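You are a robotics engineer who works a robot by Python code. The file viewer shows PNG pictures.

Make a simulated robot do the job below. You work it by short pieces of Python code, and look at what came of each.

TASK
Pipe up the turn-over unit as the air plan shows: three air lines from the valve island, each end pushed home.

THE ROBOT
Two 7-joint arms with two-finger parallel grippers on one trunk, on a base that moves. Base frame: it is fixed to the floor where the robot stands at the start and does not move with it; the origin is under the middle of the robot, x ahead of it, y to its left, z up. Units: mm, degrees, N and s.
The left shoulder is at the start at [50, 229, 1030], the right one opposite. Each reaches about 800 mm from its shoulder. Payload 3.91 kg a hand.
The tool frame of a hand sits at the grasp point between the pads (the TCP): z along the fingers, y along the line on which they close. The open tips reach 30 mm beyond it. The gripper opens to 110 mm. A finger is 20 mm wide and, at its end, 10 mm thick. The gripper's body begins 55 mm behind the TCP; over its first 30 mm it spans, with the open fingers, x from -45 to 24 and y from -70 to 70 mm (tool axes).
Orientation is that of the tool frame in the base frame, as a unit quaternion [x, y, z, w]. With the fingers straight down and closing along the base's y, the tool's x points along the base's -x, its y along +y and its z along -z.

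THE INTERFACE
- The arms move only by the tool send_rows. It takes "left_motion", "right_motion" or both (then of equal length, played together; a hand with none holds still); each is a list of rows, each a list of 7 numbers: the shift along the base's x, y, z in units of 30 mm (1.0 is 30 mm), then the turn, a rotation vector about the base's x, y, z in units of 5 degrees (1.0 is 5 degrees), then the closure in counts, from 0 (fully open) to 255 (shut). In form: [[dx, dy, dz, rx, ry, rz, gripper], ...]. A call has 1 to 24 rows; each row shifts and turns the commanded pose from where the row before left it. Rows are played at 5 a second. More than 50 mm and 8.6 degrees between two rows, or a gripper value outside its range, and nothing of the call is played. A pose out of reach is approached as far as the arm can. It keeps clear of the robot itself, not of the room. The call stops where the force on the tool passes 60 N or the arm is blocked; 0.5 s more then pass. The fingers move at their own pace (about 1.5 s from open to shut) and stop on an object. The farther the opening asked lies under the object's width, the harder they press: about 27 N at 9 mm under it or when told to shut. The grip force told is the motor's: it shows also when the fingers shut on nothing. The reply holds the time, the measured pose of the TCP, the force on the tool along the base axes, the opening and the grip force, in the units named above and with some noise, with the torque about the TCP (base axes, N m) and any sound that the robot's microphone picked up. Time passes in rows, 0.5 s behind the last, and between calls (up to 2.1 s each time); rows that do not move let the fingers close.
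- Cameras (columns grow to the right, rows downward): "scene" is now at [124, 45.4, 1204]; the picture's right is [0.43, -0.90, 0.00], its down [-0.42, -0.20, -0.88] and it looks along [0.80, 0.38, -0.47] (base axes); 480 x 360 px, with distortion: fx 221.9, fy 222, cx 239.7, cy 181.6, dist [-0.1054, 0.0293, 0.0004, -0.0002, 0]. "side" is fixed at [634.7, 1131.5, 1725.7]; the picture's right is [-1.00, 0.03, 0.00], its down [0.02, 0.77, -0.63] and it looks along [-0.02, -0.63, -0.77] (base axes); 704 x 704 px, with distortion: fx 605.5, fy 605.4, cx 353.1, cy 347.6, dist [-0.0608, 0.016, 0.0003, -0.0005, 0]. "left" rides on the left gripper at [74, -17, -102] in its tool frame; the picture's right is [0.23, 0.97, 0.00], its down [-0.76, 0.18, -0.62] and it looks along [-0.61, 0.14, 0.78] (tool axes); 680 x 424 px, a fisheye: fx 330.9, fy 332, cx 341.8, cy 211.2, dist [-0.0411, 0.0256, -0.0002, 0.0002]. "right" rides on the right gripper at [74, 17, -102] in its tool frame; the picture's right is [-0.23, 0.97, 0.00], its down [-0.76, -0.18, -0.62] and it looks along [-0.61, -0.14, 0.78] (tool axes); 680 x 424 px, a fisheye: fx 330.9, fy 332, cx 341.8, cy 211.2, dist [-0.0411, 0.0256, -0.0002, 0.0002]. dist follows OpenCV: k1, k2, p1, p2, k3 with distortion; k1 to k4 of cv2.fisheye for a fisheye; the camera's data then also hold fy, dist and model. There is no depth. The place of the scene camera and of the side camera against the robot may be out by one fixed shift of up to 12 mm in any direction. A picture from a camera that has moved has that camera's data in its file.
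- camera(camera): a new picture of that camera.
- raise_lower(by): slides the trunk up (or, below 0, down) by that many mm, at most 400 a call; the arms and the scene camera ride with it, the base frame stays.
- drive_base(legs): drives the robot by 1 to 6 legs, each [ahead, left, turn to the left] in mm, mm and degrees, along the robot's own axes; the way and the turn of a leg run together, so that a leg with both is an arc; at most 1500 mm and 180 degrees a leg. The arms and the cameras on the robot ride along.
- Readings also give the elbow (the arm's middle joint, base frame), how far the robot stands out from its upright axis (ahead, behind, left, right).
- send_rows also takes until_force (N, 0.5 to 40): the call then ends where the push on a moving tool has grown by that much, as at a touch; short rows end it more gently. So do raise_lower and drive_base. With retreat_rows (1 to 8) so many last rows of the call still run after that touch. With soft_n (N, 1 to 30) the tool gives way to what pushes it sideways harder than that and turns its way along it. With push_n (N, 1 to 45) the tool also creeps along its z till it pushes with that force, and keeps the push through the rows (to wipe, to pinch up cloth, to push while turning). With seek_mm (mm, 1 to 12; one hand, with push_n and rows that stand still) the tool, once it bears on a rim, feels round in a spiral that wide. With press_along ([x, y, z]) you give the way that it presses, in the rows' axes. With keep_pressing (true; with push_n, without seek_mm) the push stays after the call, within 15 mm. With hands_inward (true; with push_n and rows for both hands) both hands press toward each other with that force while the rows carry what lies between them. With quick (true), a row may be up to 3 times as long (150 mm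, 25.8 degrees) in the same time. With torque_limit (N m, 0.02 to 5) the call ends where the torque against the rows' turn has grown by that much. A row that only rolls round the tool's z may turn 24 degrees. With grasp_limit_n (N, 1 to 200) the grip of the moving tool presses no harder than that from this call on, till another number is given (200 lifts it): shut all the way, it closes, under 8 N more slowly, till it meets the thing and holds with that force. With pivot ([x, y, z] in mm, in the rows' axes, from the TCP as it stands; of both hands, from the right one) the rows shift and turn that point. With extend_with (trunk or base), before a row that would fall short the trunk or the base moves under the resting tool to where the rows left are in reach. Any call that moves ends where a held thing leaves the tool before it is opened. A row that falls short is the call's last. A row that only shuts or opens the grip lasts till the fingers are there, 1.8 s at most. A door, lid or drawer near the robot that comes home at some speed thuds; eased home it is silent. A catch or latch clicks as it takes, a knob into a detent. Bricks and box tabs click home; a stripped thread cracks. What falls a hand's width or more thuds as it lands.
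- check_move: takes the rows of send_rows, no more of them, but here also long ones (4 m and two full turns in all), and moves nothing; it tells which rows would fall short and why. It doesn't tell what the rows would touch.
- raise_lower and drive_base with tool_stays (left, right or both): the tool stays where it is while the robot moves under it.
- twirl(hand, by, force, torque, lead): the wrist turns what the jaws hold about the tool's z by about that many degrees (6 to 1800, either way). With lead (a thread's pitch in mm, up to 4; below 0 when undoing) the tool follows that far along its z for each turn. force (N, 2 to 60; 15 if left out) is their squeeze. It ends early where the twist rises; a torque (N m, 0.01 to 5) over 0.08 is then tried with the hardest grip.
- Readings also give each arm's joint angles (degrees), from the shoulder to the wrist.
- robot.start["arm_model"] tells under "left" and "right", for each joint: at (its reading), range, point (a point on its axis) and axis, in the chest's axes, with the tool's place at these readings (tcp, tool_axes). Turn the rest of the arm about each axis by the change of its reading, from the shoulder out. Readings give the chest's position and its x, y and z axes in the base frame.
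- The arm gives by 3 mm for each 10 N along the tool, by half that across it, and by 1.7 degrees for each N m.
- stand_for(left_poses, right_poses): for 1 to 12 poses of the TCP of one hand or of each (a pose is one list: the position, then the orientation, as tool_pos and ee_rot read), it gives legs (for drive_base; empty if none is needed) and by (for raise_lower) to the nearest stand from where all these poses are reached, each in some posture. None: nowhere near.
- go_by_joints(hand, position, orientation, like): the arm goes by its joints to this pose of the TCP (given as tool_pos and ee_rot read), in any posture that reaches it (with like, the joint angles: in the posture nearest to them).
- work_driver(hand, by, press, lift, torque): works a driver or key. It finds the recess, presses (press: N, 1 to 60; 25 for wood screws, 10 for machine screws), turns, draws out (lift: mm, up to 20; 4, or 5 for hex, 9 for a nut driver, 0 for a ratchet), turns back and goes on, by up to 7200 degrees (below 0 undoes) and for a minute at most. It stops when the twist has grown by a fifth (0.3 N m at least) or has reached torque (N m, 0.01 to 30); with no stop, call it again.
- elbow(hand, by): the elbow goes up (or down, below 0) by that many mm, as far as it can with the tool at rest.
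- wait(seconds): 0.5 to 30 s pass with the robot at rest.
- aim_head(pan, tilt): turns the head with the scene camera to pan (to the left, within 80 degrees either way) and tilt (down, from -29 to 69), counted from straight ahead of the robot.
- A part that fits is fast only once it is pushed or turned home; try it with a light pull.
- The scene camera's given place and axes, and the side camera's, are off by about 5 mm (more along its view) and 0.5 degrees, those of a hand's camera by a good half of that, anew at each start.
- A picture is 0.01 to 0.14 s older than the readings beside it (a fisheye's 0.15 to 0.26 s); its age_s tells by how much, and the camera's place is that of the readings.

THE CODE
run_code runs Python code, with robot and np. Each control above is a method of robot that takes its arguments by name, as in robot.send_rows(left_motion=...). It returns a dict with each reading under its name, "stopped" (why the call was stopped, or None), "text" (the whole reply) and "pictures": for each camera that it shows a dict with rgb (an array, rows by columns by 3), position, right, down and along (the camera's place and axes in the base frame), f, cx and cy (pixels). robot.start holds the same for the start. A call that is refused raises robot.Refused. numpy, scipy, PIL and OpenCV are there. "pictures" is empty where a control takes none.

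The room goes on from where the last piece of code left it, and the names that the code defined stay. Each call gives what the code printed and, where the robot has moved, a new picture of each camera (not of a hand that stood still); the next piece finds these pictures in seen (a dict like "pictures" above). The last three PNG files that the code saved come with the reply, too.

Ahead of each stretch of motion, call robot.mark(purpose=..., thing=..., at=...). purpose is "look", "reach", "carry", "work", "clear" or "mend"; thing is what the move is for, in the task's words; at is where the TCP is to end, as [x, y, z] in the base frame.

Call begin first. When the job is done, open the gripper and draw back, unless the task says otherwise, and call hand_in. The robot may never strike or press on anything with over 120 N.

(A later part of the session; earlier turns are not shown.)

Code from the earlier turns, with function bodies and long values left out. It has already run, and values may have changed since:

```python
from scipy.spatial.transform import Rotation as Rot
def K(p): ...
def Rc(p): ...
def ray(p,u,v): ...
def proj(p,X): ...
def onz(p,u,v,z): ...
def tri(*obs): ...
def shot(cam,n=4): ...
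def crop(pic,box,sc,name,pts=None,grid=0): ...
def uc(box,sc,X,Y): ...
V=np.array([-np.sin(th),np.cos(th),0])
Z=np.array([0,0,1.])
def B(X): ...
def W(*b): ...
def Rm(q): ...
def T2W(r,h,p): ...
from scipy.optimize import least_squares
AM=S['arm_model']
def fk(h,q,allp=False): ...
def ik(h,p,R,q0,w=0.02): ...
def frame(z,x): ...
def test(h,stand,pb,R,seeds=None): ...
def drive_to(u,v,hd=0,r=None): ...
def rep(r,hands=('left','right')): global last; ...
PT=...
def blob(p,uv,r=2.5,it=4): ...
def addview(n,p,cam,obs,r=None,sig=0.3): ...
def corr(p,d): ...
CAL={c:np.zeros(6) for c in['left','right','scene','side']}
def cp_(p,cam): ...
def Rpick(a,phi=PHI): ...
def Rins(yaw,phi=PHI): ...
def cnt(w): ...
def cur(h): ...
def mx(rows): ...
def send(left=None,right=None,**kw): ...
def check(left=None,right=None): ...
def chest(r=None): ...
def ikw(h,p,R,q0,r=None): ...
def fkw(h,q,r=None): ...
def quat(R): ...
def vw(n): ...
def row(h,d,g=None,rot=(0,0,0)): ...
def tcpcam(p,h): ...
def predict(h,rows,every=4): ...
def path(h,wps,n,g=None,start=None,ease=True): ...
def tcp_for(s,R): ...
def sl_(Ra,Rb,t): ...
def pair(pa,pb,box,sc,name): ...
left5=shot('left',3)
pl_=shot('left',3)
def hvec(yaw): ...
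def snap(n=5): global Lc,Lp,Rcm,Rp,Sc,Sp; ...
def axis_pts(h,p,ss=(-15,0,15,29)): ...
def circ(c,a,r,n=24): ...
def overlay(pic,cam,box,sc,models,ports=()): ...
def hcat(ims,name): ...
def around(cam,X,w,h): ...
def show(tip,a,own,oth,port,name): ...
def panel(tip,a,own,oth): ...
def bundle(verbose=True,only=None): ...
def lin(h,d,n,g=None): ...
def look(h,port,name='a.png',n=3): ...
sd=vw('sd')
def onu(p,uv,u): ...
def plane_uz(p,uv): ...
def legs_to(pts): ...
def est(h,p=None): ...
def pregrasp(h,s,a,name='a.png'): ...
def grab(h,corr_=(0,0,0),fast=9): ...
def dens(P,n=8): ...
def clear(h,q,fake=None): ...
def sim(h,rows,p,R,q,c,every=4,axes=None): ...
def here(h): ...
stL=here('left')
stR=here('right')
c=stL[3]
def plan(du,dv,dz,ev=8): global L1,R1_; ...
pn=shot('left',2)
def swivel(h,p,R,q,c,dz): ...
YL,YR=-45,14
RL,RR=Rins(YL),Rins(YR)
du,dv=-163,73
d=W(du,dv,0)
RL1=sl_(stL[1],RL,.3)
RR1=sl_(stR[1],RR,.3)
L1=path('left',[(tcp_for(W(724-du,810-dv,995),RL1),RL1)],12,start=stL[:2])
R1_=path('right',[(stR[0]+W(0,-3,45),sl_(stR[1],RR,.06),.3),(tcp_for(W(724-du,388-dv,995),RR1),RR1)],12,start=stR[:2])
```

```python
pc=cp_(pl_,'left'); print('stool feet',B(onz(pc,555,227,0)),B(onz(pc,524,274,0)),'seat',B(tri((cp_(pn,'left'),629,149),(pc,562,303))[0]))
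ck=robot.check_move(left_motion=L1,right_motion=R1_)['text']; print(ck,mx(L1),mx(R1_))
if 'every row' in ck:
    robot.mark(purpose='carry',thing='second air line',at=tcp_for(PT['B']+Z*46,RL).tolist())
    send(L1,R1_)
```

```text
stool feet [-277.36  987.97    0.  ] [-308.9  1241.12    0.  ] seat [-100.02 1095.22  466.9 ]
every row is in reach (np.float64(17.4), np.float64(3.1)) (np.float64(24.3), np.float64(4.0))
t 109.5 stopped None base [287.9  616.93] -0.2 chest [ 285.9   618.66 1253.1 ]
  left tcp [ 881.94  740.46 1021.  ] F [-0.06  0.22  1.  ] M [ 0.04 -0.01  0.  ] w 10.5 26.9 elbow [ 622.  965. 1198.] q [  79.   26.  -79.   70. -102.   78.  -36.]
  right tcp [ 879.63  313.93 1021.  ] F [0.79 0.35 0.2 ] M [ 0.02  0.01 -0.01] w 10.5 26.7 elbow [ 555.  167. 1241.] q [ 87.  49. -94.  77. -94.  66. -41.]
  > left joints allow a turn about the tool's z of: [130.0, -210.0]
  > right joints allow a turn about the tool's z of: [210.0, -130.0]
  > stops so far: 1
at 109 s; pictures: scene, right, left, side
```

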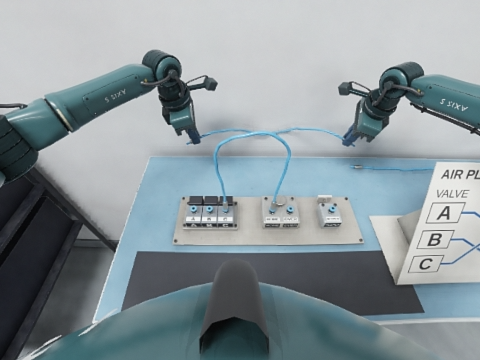

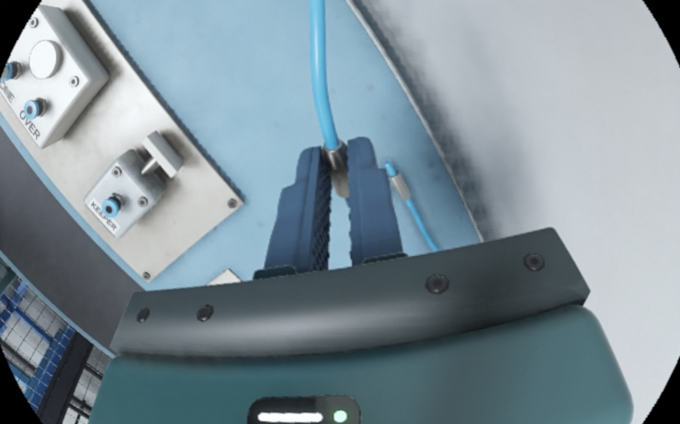

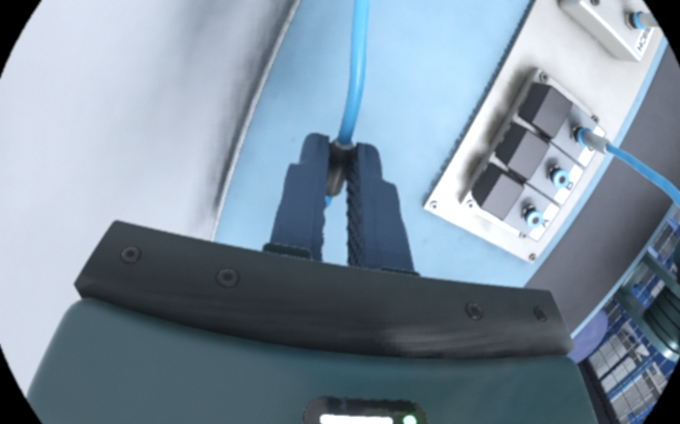

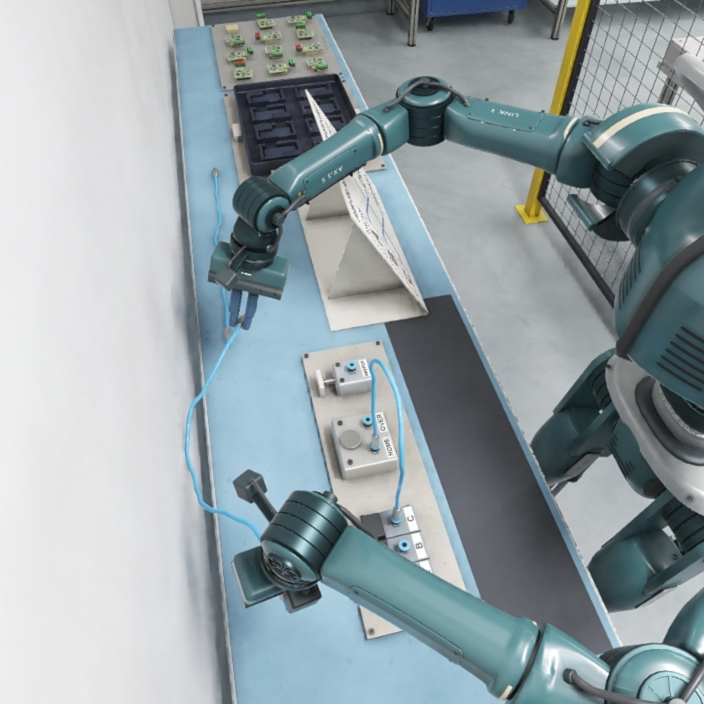

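```python
rep(robot.drive_base(legs=legs_to([(125,692,0)])))
st=here('right'); q=swivel('right',st[0],st[1],st[2],st[3],-110)
rows=path('right',[(tcp_for(PT['K']+Z*15,RR),RR)],16,start=st[:2]); sim('right',rows,st[0],st[1],q,st[3],every=4)
rep(robot.elbow(hand='right',by=-110),['right'])
```

```text
t 111.3 stopped None base [124.09 693.77] 0.3 chest [ 124.68  693.14 1253.7 ]
  left tcp [ 718.88  816.95 1023.8 ] F [0.18 0.37 0.  ] M [ 0.01 -0.01  0.01] w 10.5 26.5 elbow [ 457. 1039. 1201.] q [  79.   26.  -79.   70. -102.   78.  -36.]
  right tcp [ 718.43  389.54 1020.1 ] F [ 0.35 -0.28  0.5 ] M [-0.01  0.04 -0.03] w 10.5 26.6 elbow [ 396.  245. 1241.] q [ 87.  49. -94.  77. -94.  66. -41.]
  > stops so far: 1
  swivel [  56.   40.  -42.   77. -123.   89.  -49.] [ 391.  277. 1130.] {'arch1': 44, 'sign': 86}
right 4 tcp [ 714.  385. 1003.] elbow [ 351.  256. 1104.] [  45.   44.  -35.   85. -121.   76.  -40.] 0.0 {'arch1': 65, 'sign': 70}
right 8 tcp [705. 378. 977.] elbow [ 292.  243. 1069.] [  27.   47.  -24.   92. -121.   53.  -30.] 0.0 {'arch1': 103, 'sign': 44}
right 12 tcp [697. 371. 950.] elbow [ 240.  261. 1028.] [  11.   42.  -14.   93. -125.   31.  -22.] 0.0 {'arch1': 147, 'sign': 35}
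right 16 tcp [691. 366. 932.] elbow [ 215.  289. 1000.] [   4.   35.   -9.   91. -124.   15.  -21.] 0.0 {'arch1': 152, 'sign': 35}
  min {'arch1': 48, 'sign': 34}
t 113.0 stopped None base [124.74 693.95] 0.2 chest [ 125.13  693.36 1254.9 ]
  right tcp [ 718.35  389.14 1019.6 ] F [-0.49 -0.41  0.4 ] M [-0.02  0.02 -0.02] w 10.5 27.1 elbow [ 392.  274. 1128.] q [  56.   40.  -42.   77. -123.   89.  -49.]
  > stops so far: 1
at 113 s; pictures: scene, right, left, side
```

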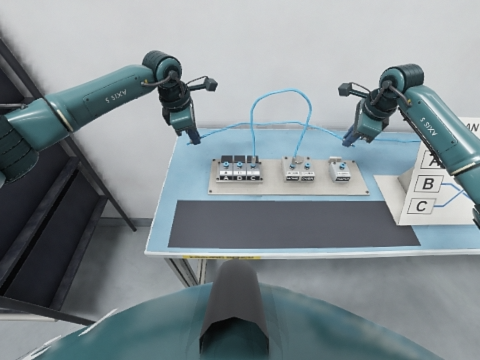

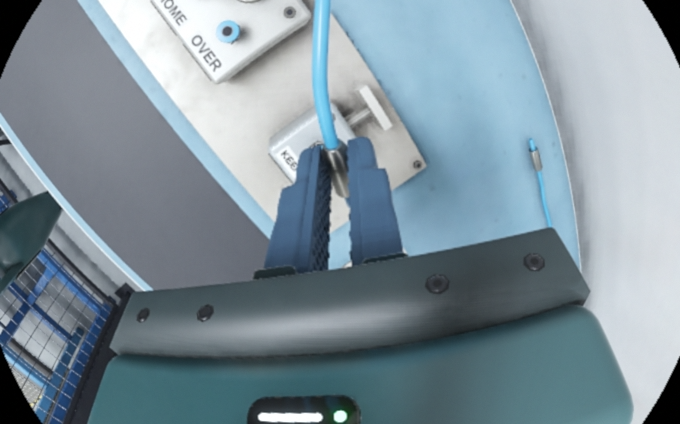

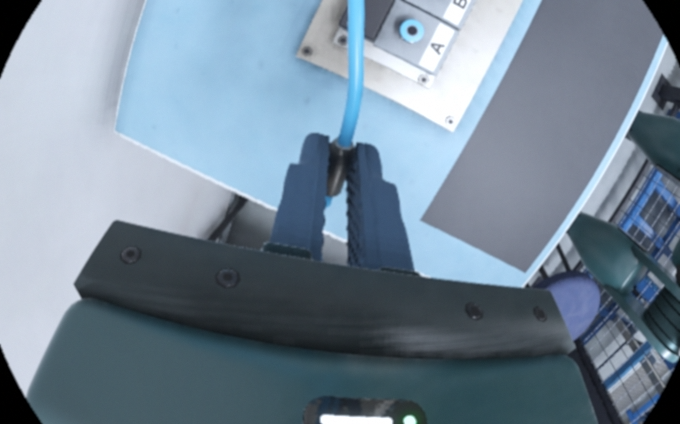

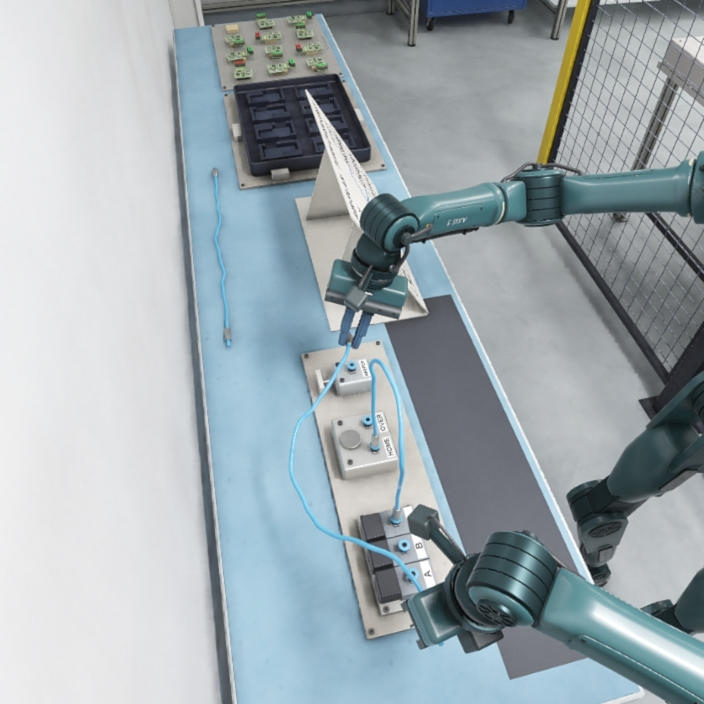

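```python
stL=here('left'); stR=here('right')
tL=tcp_for(PT['B']+Z*46+V*2,RL); tR=tcp_for(PT['K']+Z*44,RR)
L2=path('left',[(tL+Z*26+W(4,35,0),sl_(stL[1],RL,.8),.7),(tL,RL)],18,start=stL[:2])
R2=path('right',[(tR+Z*26+W(6,10,0),sl_(stR[1],RR,.8),.7),(tR,RR)],18,start=stR[:2])
print(mx(L2),mx(R2)); sim('left',L2,*stL,every=6); m1=min(sim.mn.values()); sim('right',R2,*stR,every=6); m2=min(sim.mn.values())
ck=robot.check_move(left_motion=L2,right_motion=R2)['text']; print(ck)
if 'every row' in ck and min(m1,m2)>25:
    send(L2,R2); snap()
    allp=[PT[k] for k in PT if k[0] not in 'LRm']
    crop(Lp,(150,60,600,290),3,'a.png',grid=20,pts=proj(Lc,allp)); crop(Rp,(60,60,510,290),3,'b.png',grid=20,pts=proj(Rcm,allp))
```

```text
(np.float64(8.5), np.float64(5.5)) (np.float64(5.3), np.float64(6.3))
left 6 tcp [ 711.  790. 1012.] elbow [ 425. 1081. 1162.] [  69.   34.  -73.   84. -105.   58.  -23.] 0.0 {'arch1': 94, 'sign': 497}
left 12 tcp [702. 748. 989.] elbow [ 377. 1087. 1087.] [  49.   35.  -65.   91. -123.   26.   -4.] 0.0 {'arch1': 111, 'sign': 505}
left 18 tcp [698. 713. 963.] elbow [ 347. 1046. 1028.] [  35.   26.  -55.   87. -138.   15.    1.] 0.0 {'arch1': 99, 'sign': 469}
  min {'arch1': 75, 'sign': 469}
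right 6 tcp [ 709.  385. 1010.] elbow [ 327.  247. 1093.] [  38.   47.  -29.   90. -120.   69.  -34.] 0.0 {'arch1': 86, 'sign': 62}
right 12 tcp [697. 376. 987.] elbow [ 244.  259. 1032.] [  12.   42.  -11.   98. -128.   36.  -17.] 0.0 {'arch1': 141, 'sign': 45}
right 18 tcp [691. 366. 961.] elbow [ 214.  289. 1002.] [   4.   35.   -6.   95. -129.   20.  -16.] 0.0 {'arch1': 150, 'sign': 38}
  min {'arch1': 49, 'sign': 38}
every row is in reach
t 117.6 stopped None base [124.74 693.95] 0.2 chest [ 123.5   693.38 1253.  ]
  left tcp [696.98 712.32 962.6 ] F [-0.37  0.69  0.1 ] M [ 0.02  0.01 -0.02] w 10.5 27.2 elbow [ 350. 1048. 1029.] q [  36.   27.  -56.   87. -138.   15.    2.]
  right tcp [691.83 366.56 962.1 ] F [ 0.12  0.08 -0.5 ] M [ 0.02  0.02 -0.03] w 10.5 26.4 elbow [ 217.  287. 1004.] q [   4.   36.   -8.   95. -131.   20.  -13.]
  > left joints allow a turn about the tool's z of: [210.0, -150.0]
  > right joints allow a turn about the tool's z of: [160.0, -200.0]
  > stops so far: 1
at 118 s; pictures: scene, right, left, side, a.png, b.png
```

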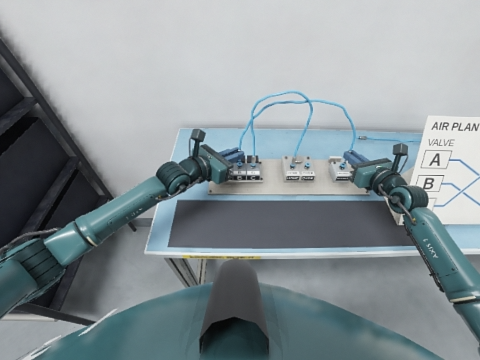

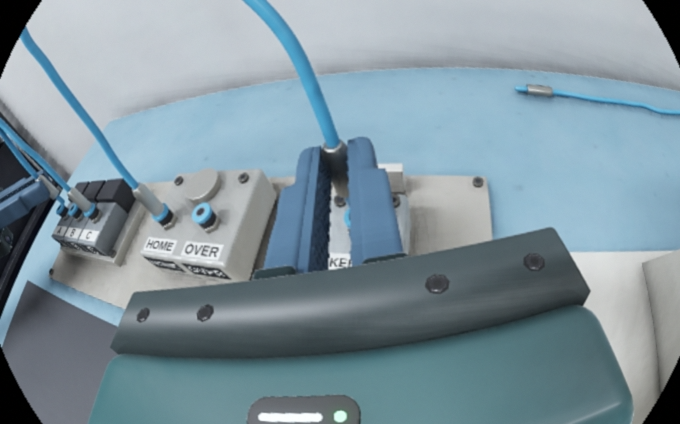

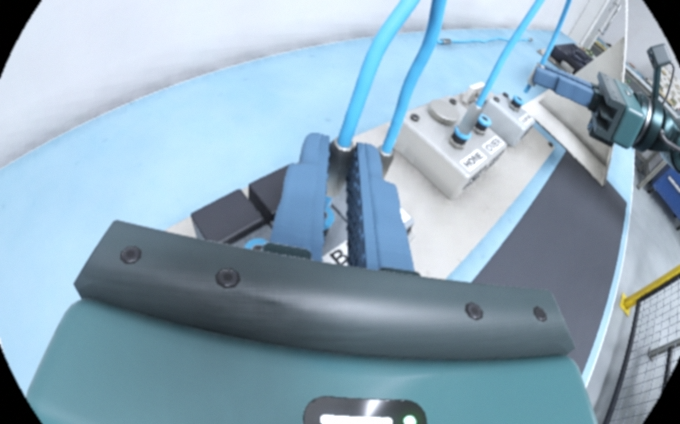

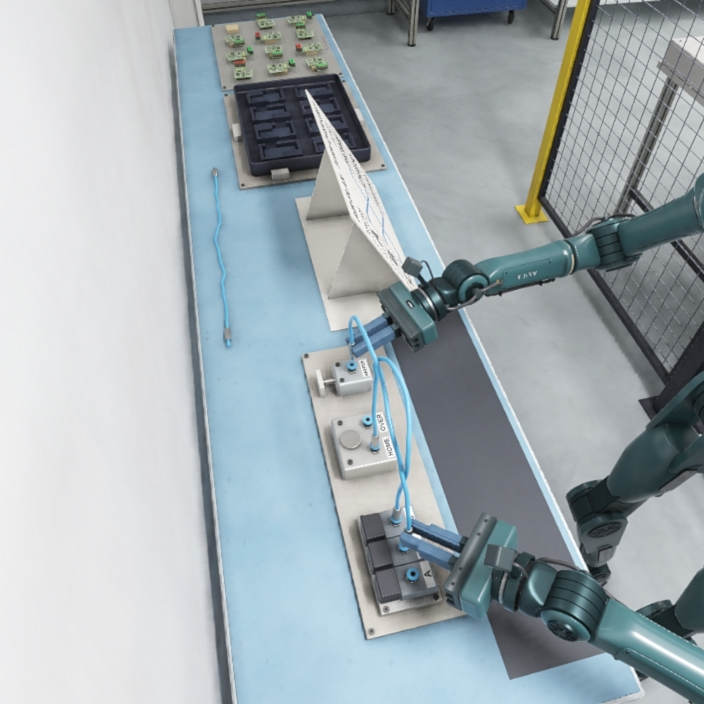

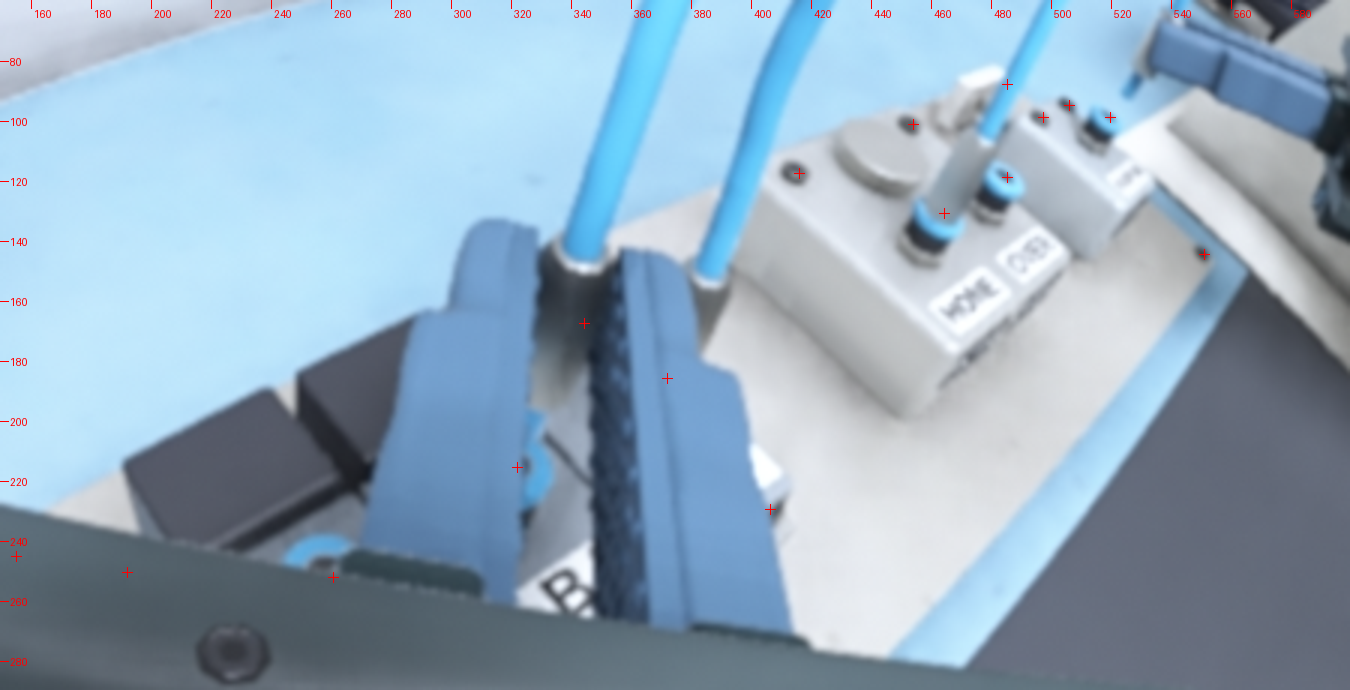

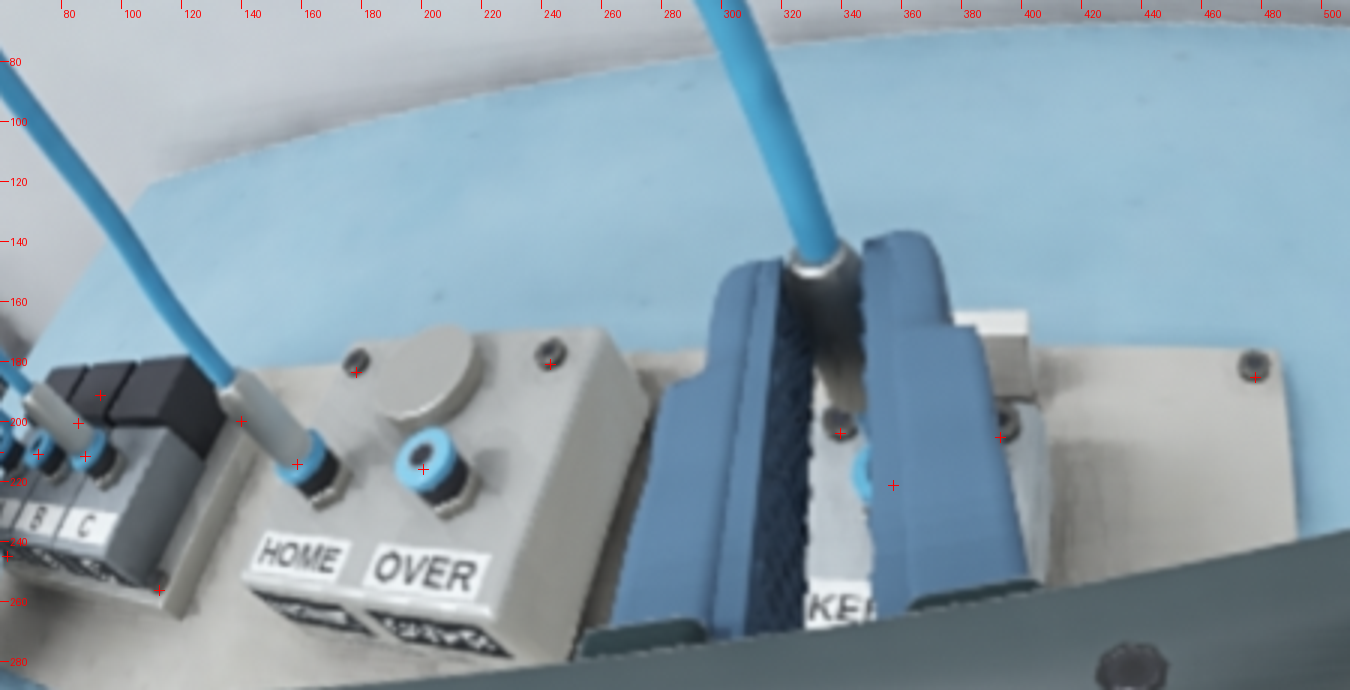

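```python
def pnp(p,cam,obs,verbose=True):
    ks=list(obs)
    def f(d): return np.r_[((np.atleast_2d(proj(corr(p,CAL[cam]+d),[PT[k] for k in ks]))-np.array([obs[k][:2] for k in ks]))/np.array([obs[k][2] if len(obs[k])>2 else .4 for k in ks])[:,None]).ravel(),d/np.array([1.3,1.3,1.3,.2,.2,.2])]
    s=least_squares(f,np.zeros(6),loss='soft_l1',f_scale=2); q=corr(p,CAL[cam]+s.x)
    if verbose: print(cam,s.x,{k:(proj(q,PT[k])-obs[k][:2]).round(1).tolist() for k in ks})
    return q
oL={'t1':blob(Lp,(414,117),3.5),'t2':blob(Lp,(452.5,100.5),3),'k1':blob(Lp,(496,98.5),2.5),'k2':blob(Lp,(504.5,94),2.3),'s1':blob(Lp,(550.5,144),2.3),'O':blob(Lp,(484.3,118.5),2.3),'A':(257,250.5,1.0)}
oR={'t1':blob(Rp,(178,180.5),3.5),'t2':blob(Rp,(243,178),4),'O':blob(Rp,(200,211),4.5),'s2':blob(Rp,(477.5,182),4.5),'v1':blob(Rp,(112.5,253.5),3),'k1':blob(Rp,(339.5,201),4)}
lc=pnp(Lp,'left',oL); rc=pnp(Rp,'right',oR)
# tip and rear of the first line in the cameras' own frames, as a guide
def incam(c_,X): return (np.array(X)-c_['position'])@Rc(c_)
def fromcam(c_,x): return c_['position']+Rc(c_)@x
TL={k:incam(vw('l5'),PT[k]) for k in('L1t','L1r')}; TR={k:incam(vw('r5'),PT[k]) for k in('R1t','R1r')}
tipL=fromcam(lc,TL['L1t'])-Z*2.0; tipR=fromcam(rc,TR['R1t'])-Z*4.0
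print(B(tipL-PT['B']),B(tipR-PT['K']))
STUB=13.5
def show(tip,a,own,oth,port,name):
    m=[(tip,a)]; c=tip-np.array(a)*14
    hcat([overlay(own[0],own[1],around(own[1],c,50,110),9,m,[port]),overlay(oth[0],oth[1],around(oth[1],c,44,60),16,m,[port]),overlay(Sp,sd,around(sd,c,26,50),16,m,[port])],name)
show(tipL,-Z,(Lp,lc),(Rp,rc),'B','a.png'); show(tipR,-Z,(Rp,rc),(Lp,lc),'K','b.png')
```

```text
left [ 1.57  0.66  0.2   0.1   0.04 -0.04] {'t1': [0.4, -0.1], 't2': [-0.1, -0.3], 'k1': [0.3, 0.0], 'k2': [-0.0, -0.1], 's1': [-0.1, 0.1], 'O': [-0.6, 0.3], 'A': [0.4, 0.7]}
right [ 0.31  2.74 -0.13 -0.08 -0.04 -0.13] {'t1': [-1.0, -0.5], 't2': [-1.0, -1.0], 'O': [0.5, -0.1], 's2': [-0.1, 0.6], 'v1': [1.3, 1.7], 'k1': [0.3, 0.1]}
[ 0.   -1.84 10.52] [-0.98 -0.81 13.07]
at 118 s; pictures: a.png, b.png
```

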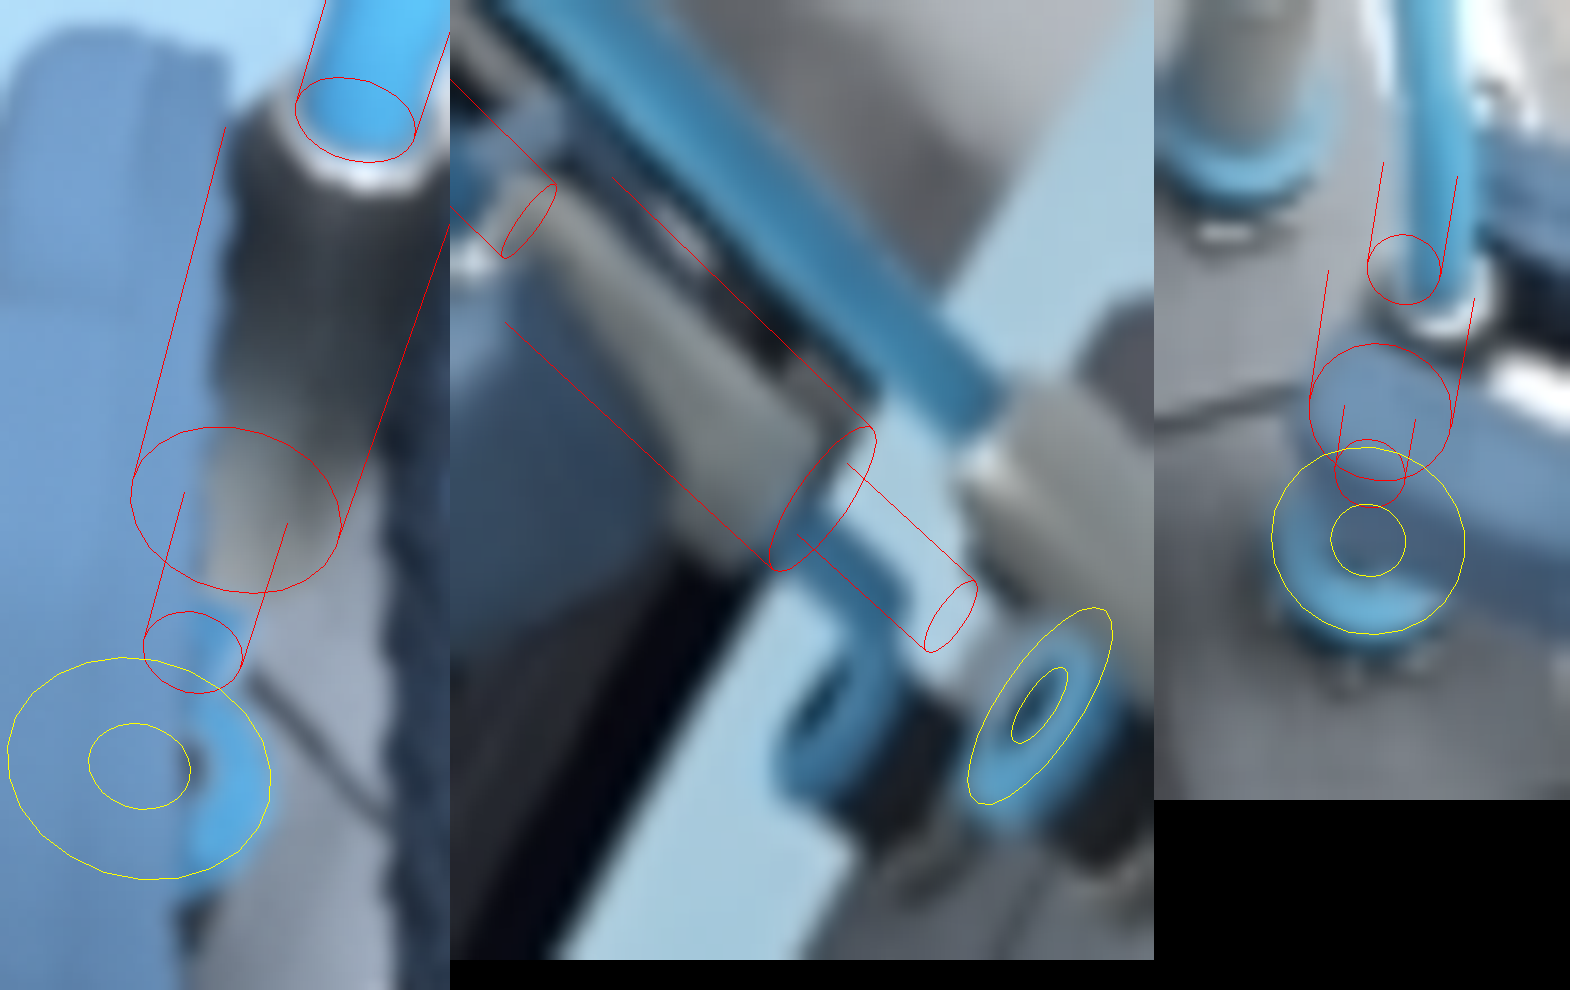

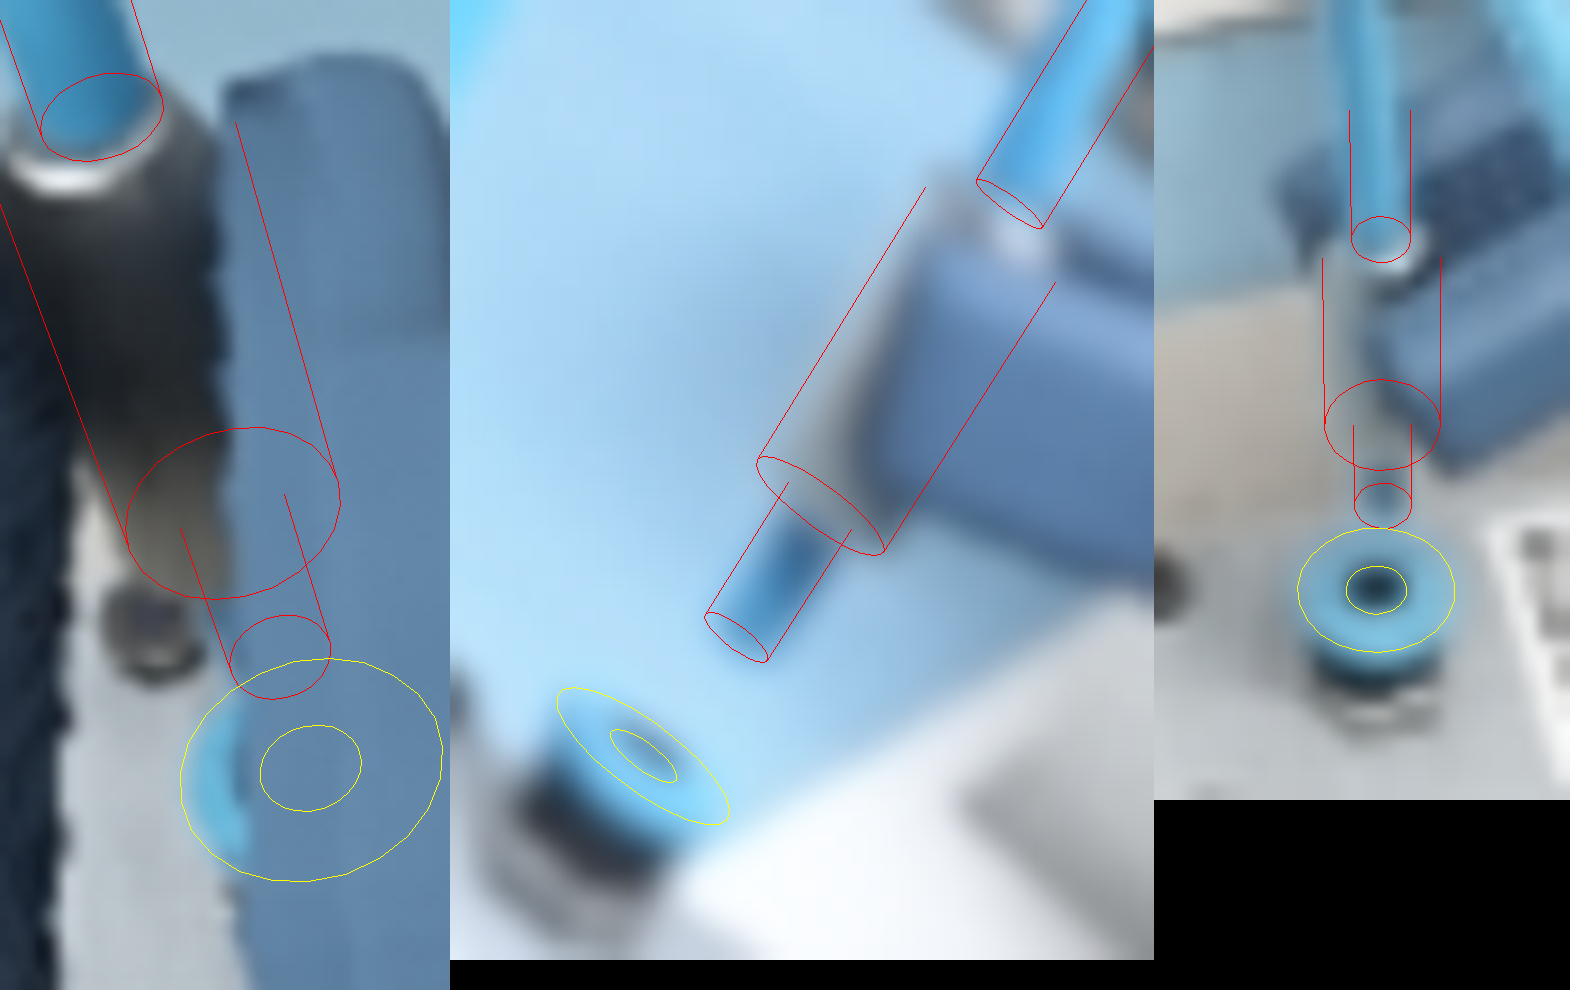

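```python
def panel(tip,a,own,oth):
    c=tip-np.array(a)*14; b1,b2,b3=around(own,c,50,110),around(oth,c,44,60),around(sd,c,26,50)
    return (lambda X,Y: np.array(uc(b1,9,X,Y))),(lambda X,Y: np.array(uc(b2,16,X-450,Y))),(lambda X,Y: np.array(uc(b3,16,X-1154,Y)))
def fit_sleeve(cams,port,obs):
    # obs: (cam index, 't'|'r', uv, sigma); ports: (cam index,'p',uv): shifts that camera's image
    sh=[np.zeros(2) for c_ in cams]
    for o in obs:
        if o[1]=='p': sh[o[0]]=o[2]-proj(cams[o[0]],PT[port])
    def f(x):
        t=PT[port]+x[:3]; a=np.r_[x[3:5],1]; a=a/np.linalg.norm(a); P={'t':t,'r':t+a*43.5}
        return np.r_[np.concatenate([(proj(cams[o[0]],P[o[1]])+sh[o[0]]-o[2])/o[3] for o in obs if o[1]!='p']),x[3:5]/0.05]
    s=least_squares(f,np.array([0,0,10,0,0.])); sdv=np.sqrt(np.diag(np.linalg.inv(s.jac.T@s.jac)))
    print(port,'tip-port',B(s.x[:3]),'+-',sdv[:3],'lean (top toward u,v) deg',np.degrees(B(np.r_[s.x[3:5],0]))[:2],'res',s.fun.round(1))
    a=np.r_[s.x[3:5],1]; return PT[port]+s.x[:3],-a/np.linalg.norm(a)
f1,f2,f3=panel(tipL,-Z,lc,rc)
tL_,aL_=fit_sleeve([lc,rc,sd],'B',[(0,'r',f1(358,118),.4),(0,'t',f1(197,655),.7),(0,'p',f1(149,768)),(1,'r',f2(470,198),.7),(1,'t',f2(890,615),.5),(1,'p',f2(1040,701)),(2,'r',f3(1443,282),.4)])
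f1,f2,f3=panel(tipR,-Z,rc,lc)
tR_,aR_=fit_sleeve([rc,lc,sd],'K',[(0,'r',f1(92,115),.4),(0,'t',f1(273,657),1.2),(0,'p',f1(320,768)),(1,'r',f2(1015,195),.5),(1,'t',f2(742,630),.4),(1,'p',f2(649,752)),(2,'r',f3(1380,232),.4),(2,'t',f3(1383,500),.6),(2,'p',f3(1376,586))])
show(tL_,aL_,(Lp,lc),(Rp,rc),'B','a.png')
```

```text
B tip-port [-1.85  0.73 13.9 ] +- [0.36 0.4  0.32] lean (top toward u,v) deg [-0.14  0.81] res [ 0.1 -0.3  0.3  0.8 -0.4  1.2  0.3 -1.2 -0.3  0.3 -0.1  0.3]
K tip-port [-1.06 -0.08 13.53] +- [0.4  0.52 0.27] lean (top toward u,v) deg [-0.2   0.02] res [ 0.2 -0.4  0.2 -0.4  0.4  0.4  0.1  0.2  0.7  0.9  0.2  0.5 -0.1 -0. ]
at 118 s; pictures: a.png
```

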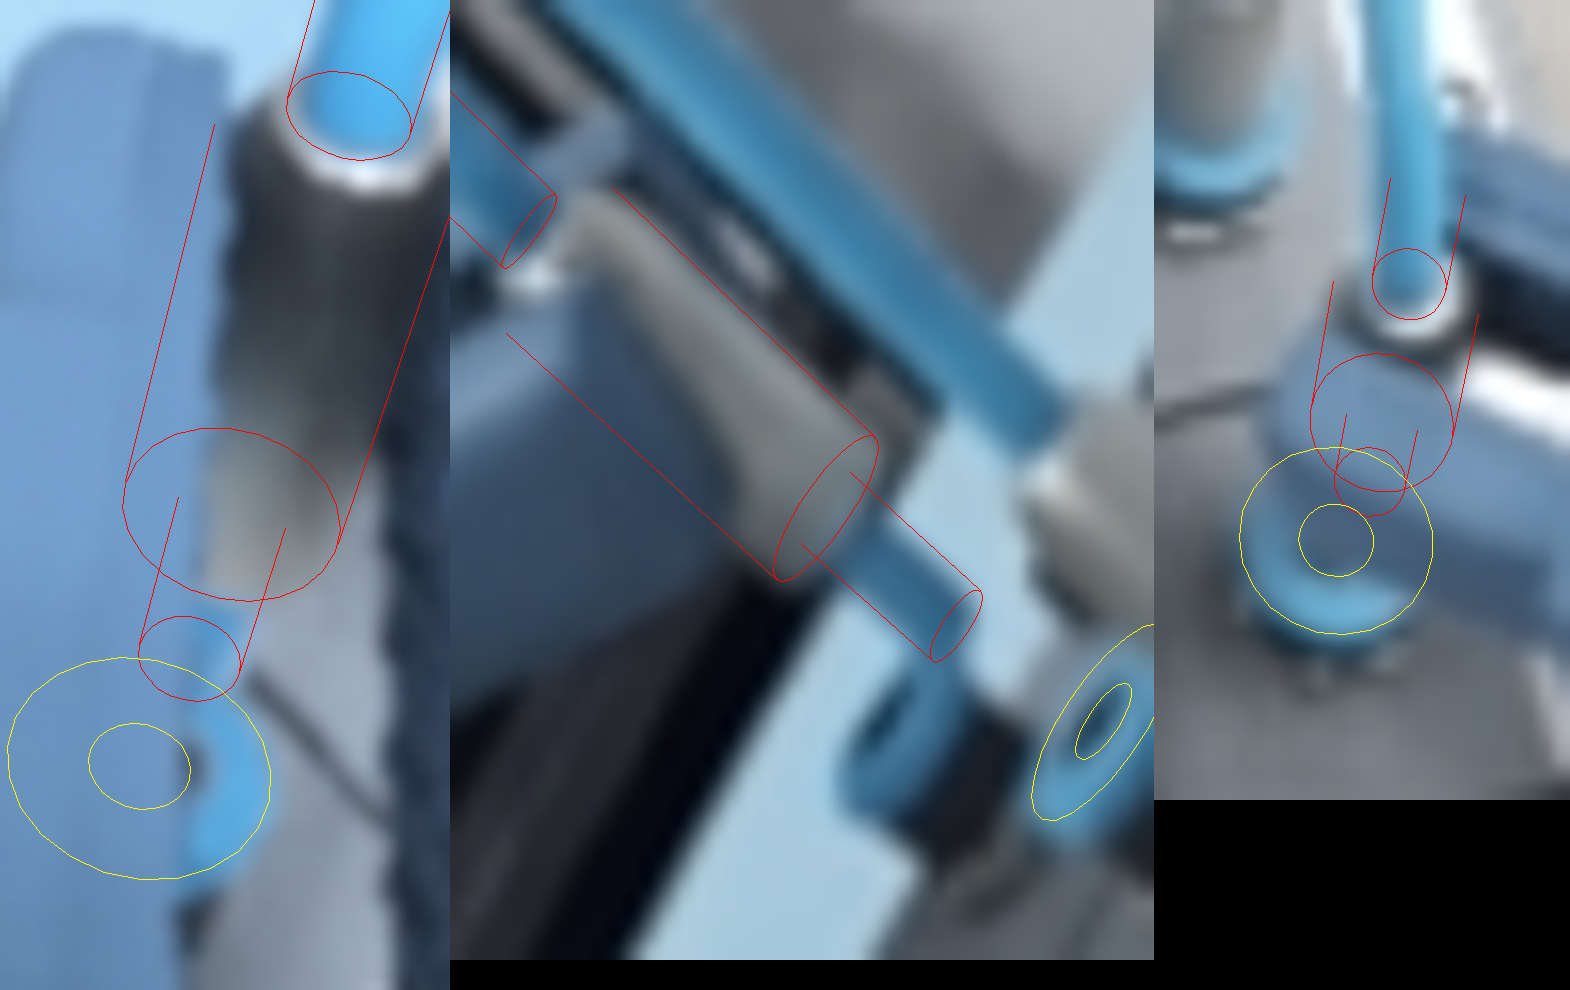

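```python
robot.mark(purpose='work',thing='second air line into valve port B',at=(cur('left')[0]-Z*27).tolist())
zL0=est('left')[0]; zR0=est('right')[0]
dL=PT['B']+Z*3-tL_; dR=PT['K']+Z*3-tR_
L=lin('left',dL,3)+[row('left',-Z*1.2)]*14; Rr=lin('right',dR,3)+[row('right',[0,0,0])]*14
send(L,Rr,until_force=8)
def look(h,port,name='a.png',n=3,hgt=12):
    snap(n); own,oth=((Lp,Lc),(Rp,Rcm)) if h=='left' else ((Rp,Rcm),(Lp,Lc))
    c=PT[port]+Z*hgt
    hcat([overlay(own[0],own[1],around(own[1],c,50,110),9,[]),overlay(oth[0],oth[1],around(oth[1],c,44,60),16,[]),overlay(Sp,sd,around(sd,c,26,50),16,[],[port])],name)
look('left','B'); look('right','K','b.png'); print('moved',B(est('left')[0]-zL0),B(est('right')[0]-zR0))
```

```text
t 121.6 stopped stopped in row 17 (left hand): the force on the tool changed by as much as was asked; the commanded pose now lies on the row's line, as far along as the tool got base [124.74 693.95] 0.2 chest [ 123.09  693.36 1252.9 ]
  left tcp [698.01 711.39 940.4 ] F [-2.37  0.38  1.2 ] M [-0.02  0.04  0.  ] w 10.5 27.2 elbow [ 350. 1044. 1030.] q [  36.   26.  -59.   83. -136.   10.   -0.]
  right tcp [692.15 367.11 951.4 ] F [-0.04 -0.2  -0.4 ] M [-0.03  0.01 -0.04] w 10.5 27.0 elbow [ 217.  284. 1004.] q [   5.   36.   -9.   94. -130.   18.  -14.]
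  > left joints allow a turn about the tool's z of: [200.0, -160.0]
  > right joints allow a turn about the tool's z of: [170.0, -200.0]
  > stops so far: 1
  > stopped in row 17 (left hand): the force on the tool changed by as much as was asked; the commanded pose now lies on the row's line, as far along as the tool got
moved [  1.26  -0.96 -21.76] [  0.55  -0.01 -10.26]
at 122 s; pictures: scene, right, left, side, a.png, b.png
```

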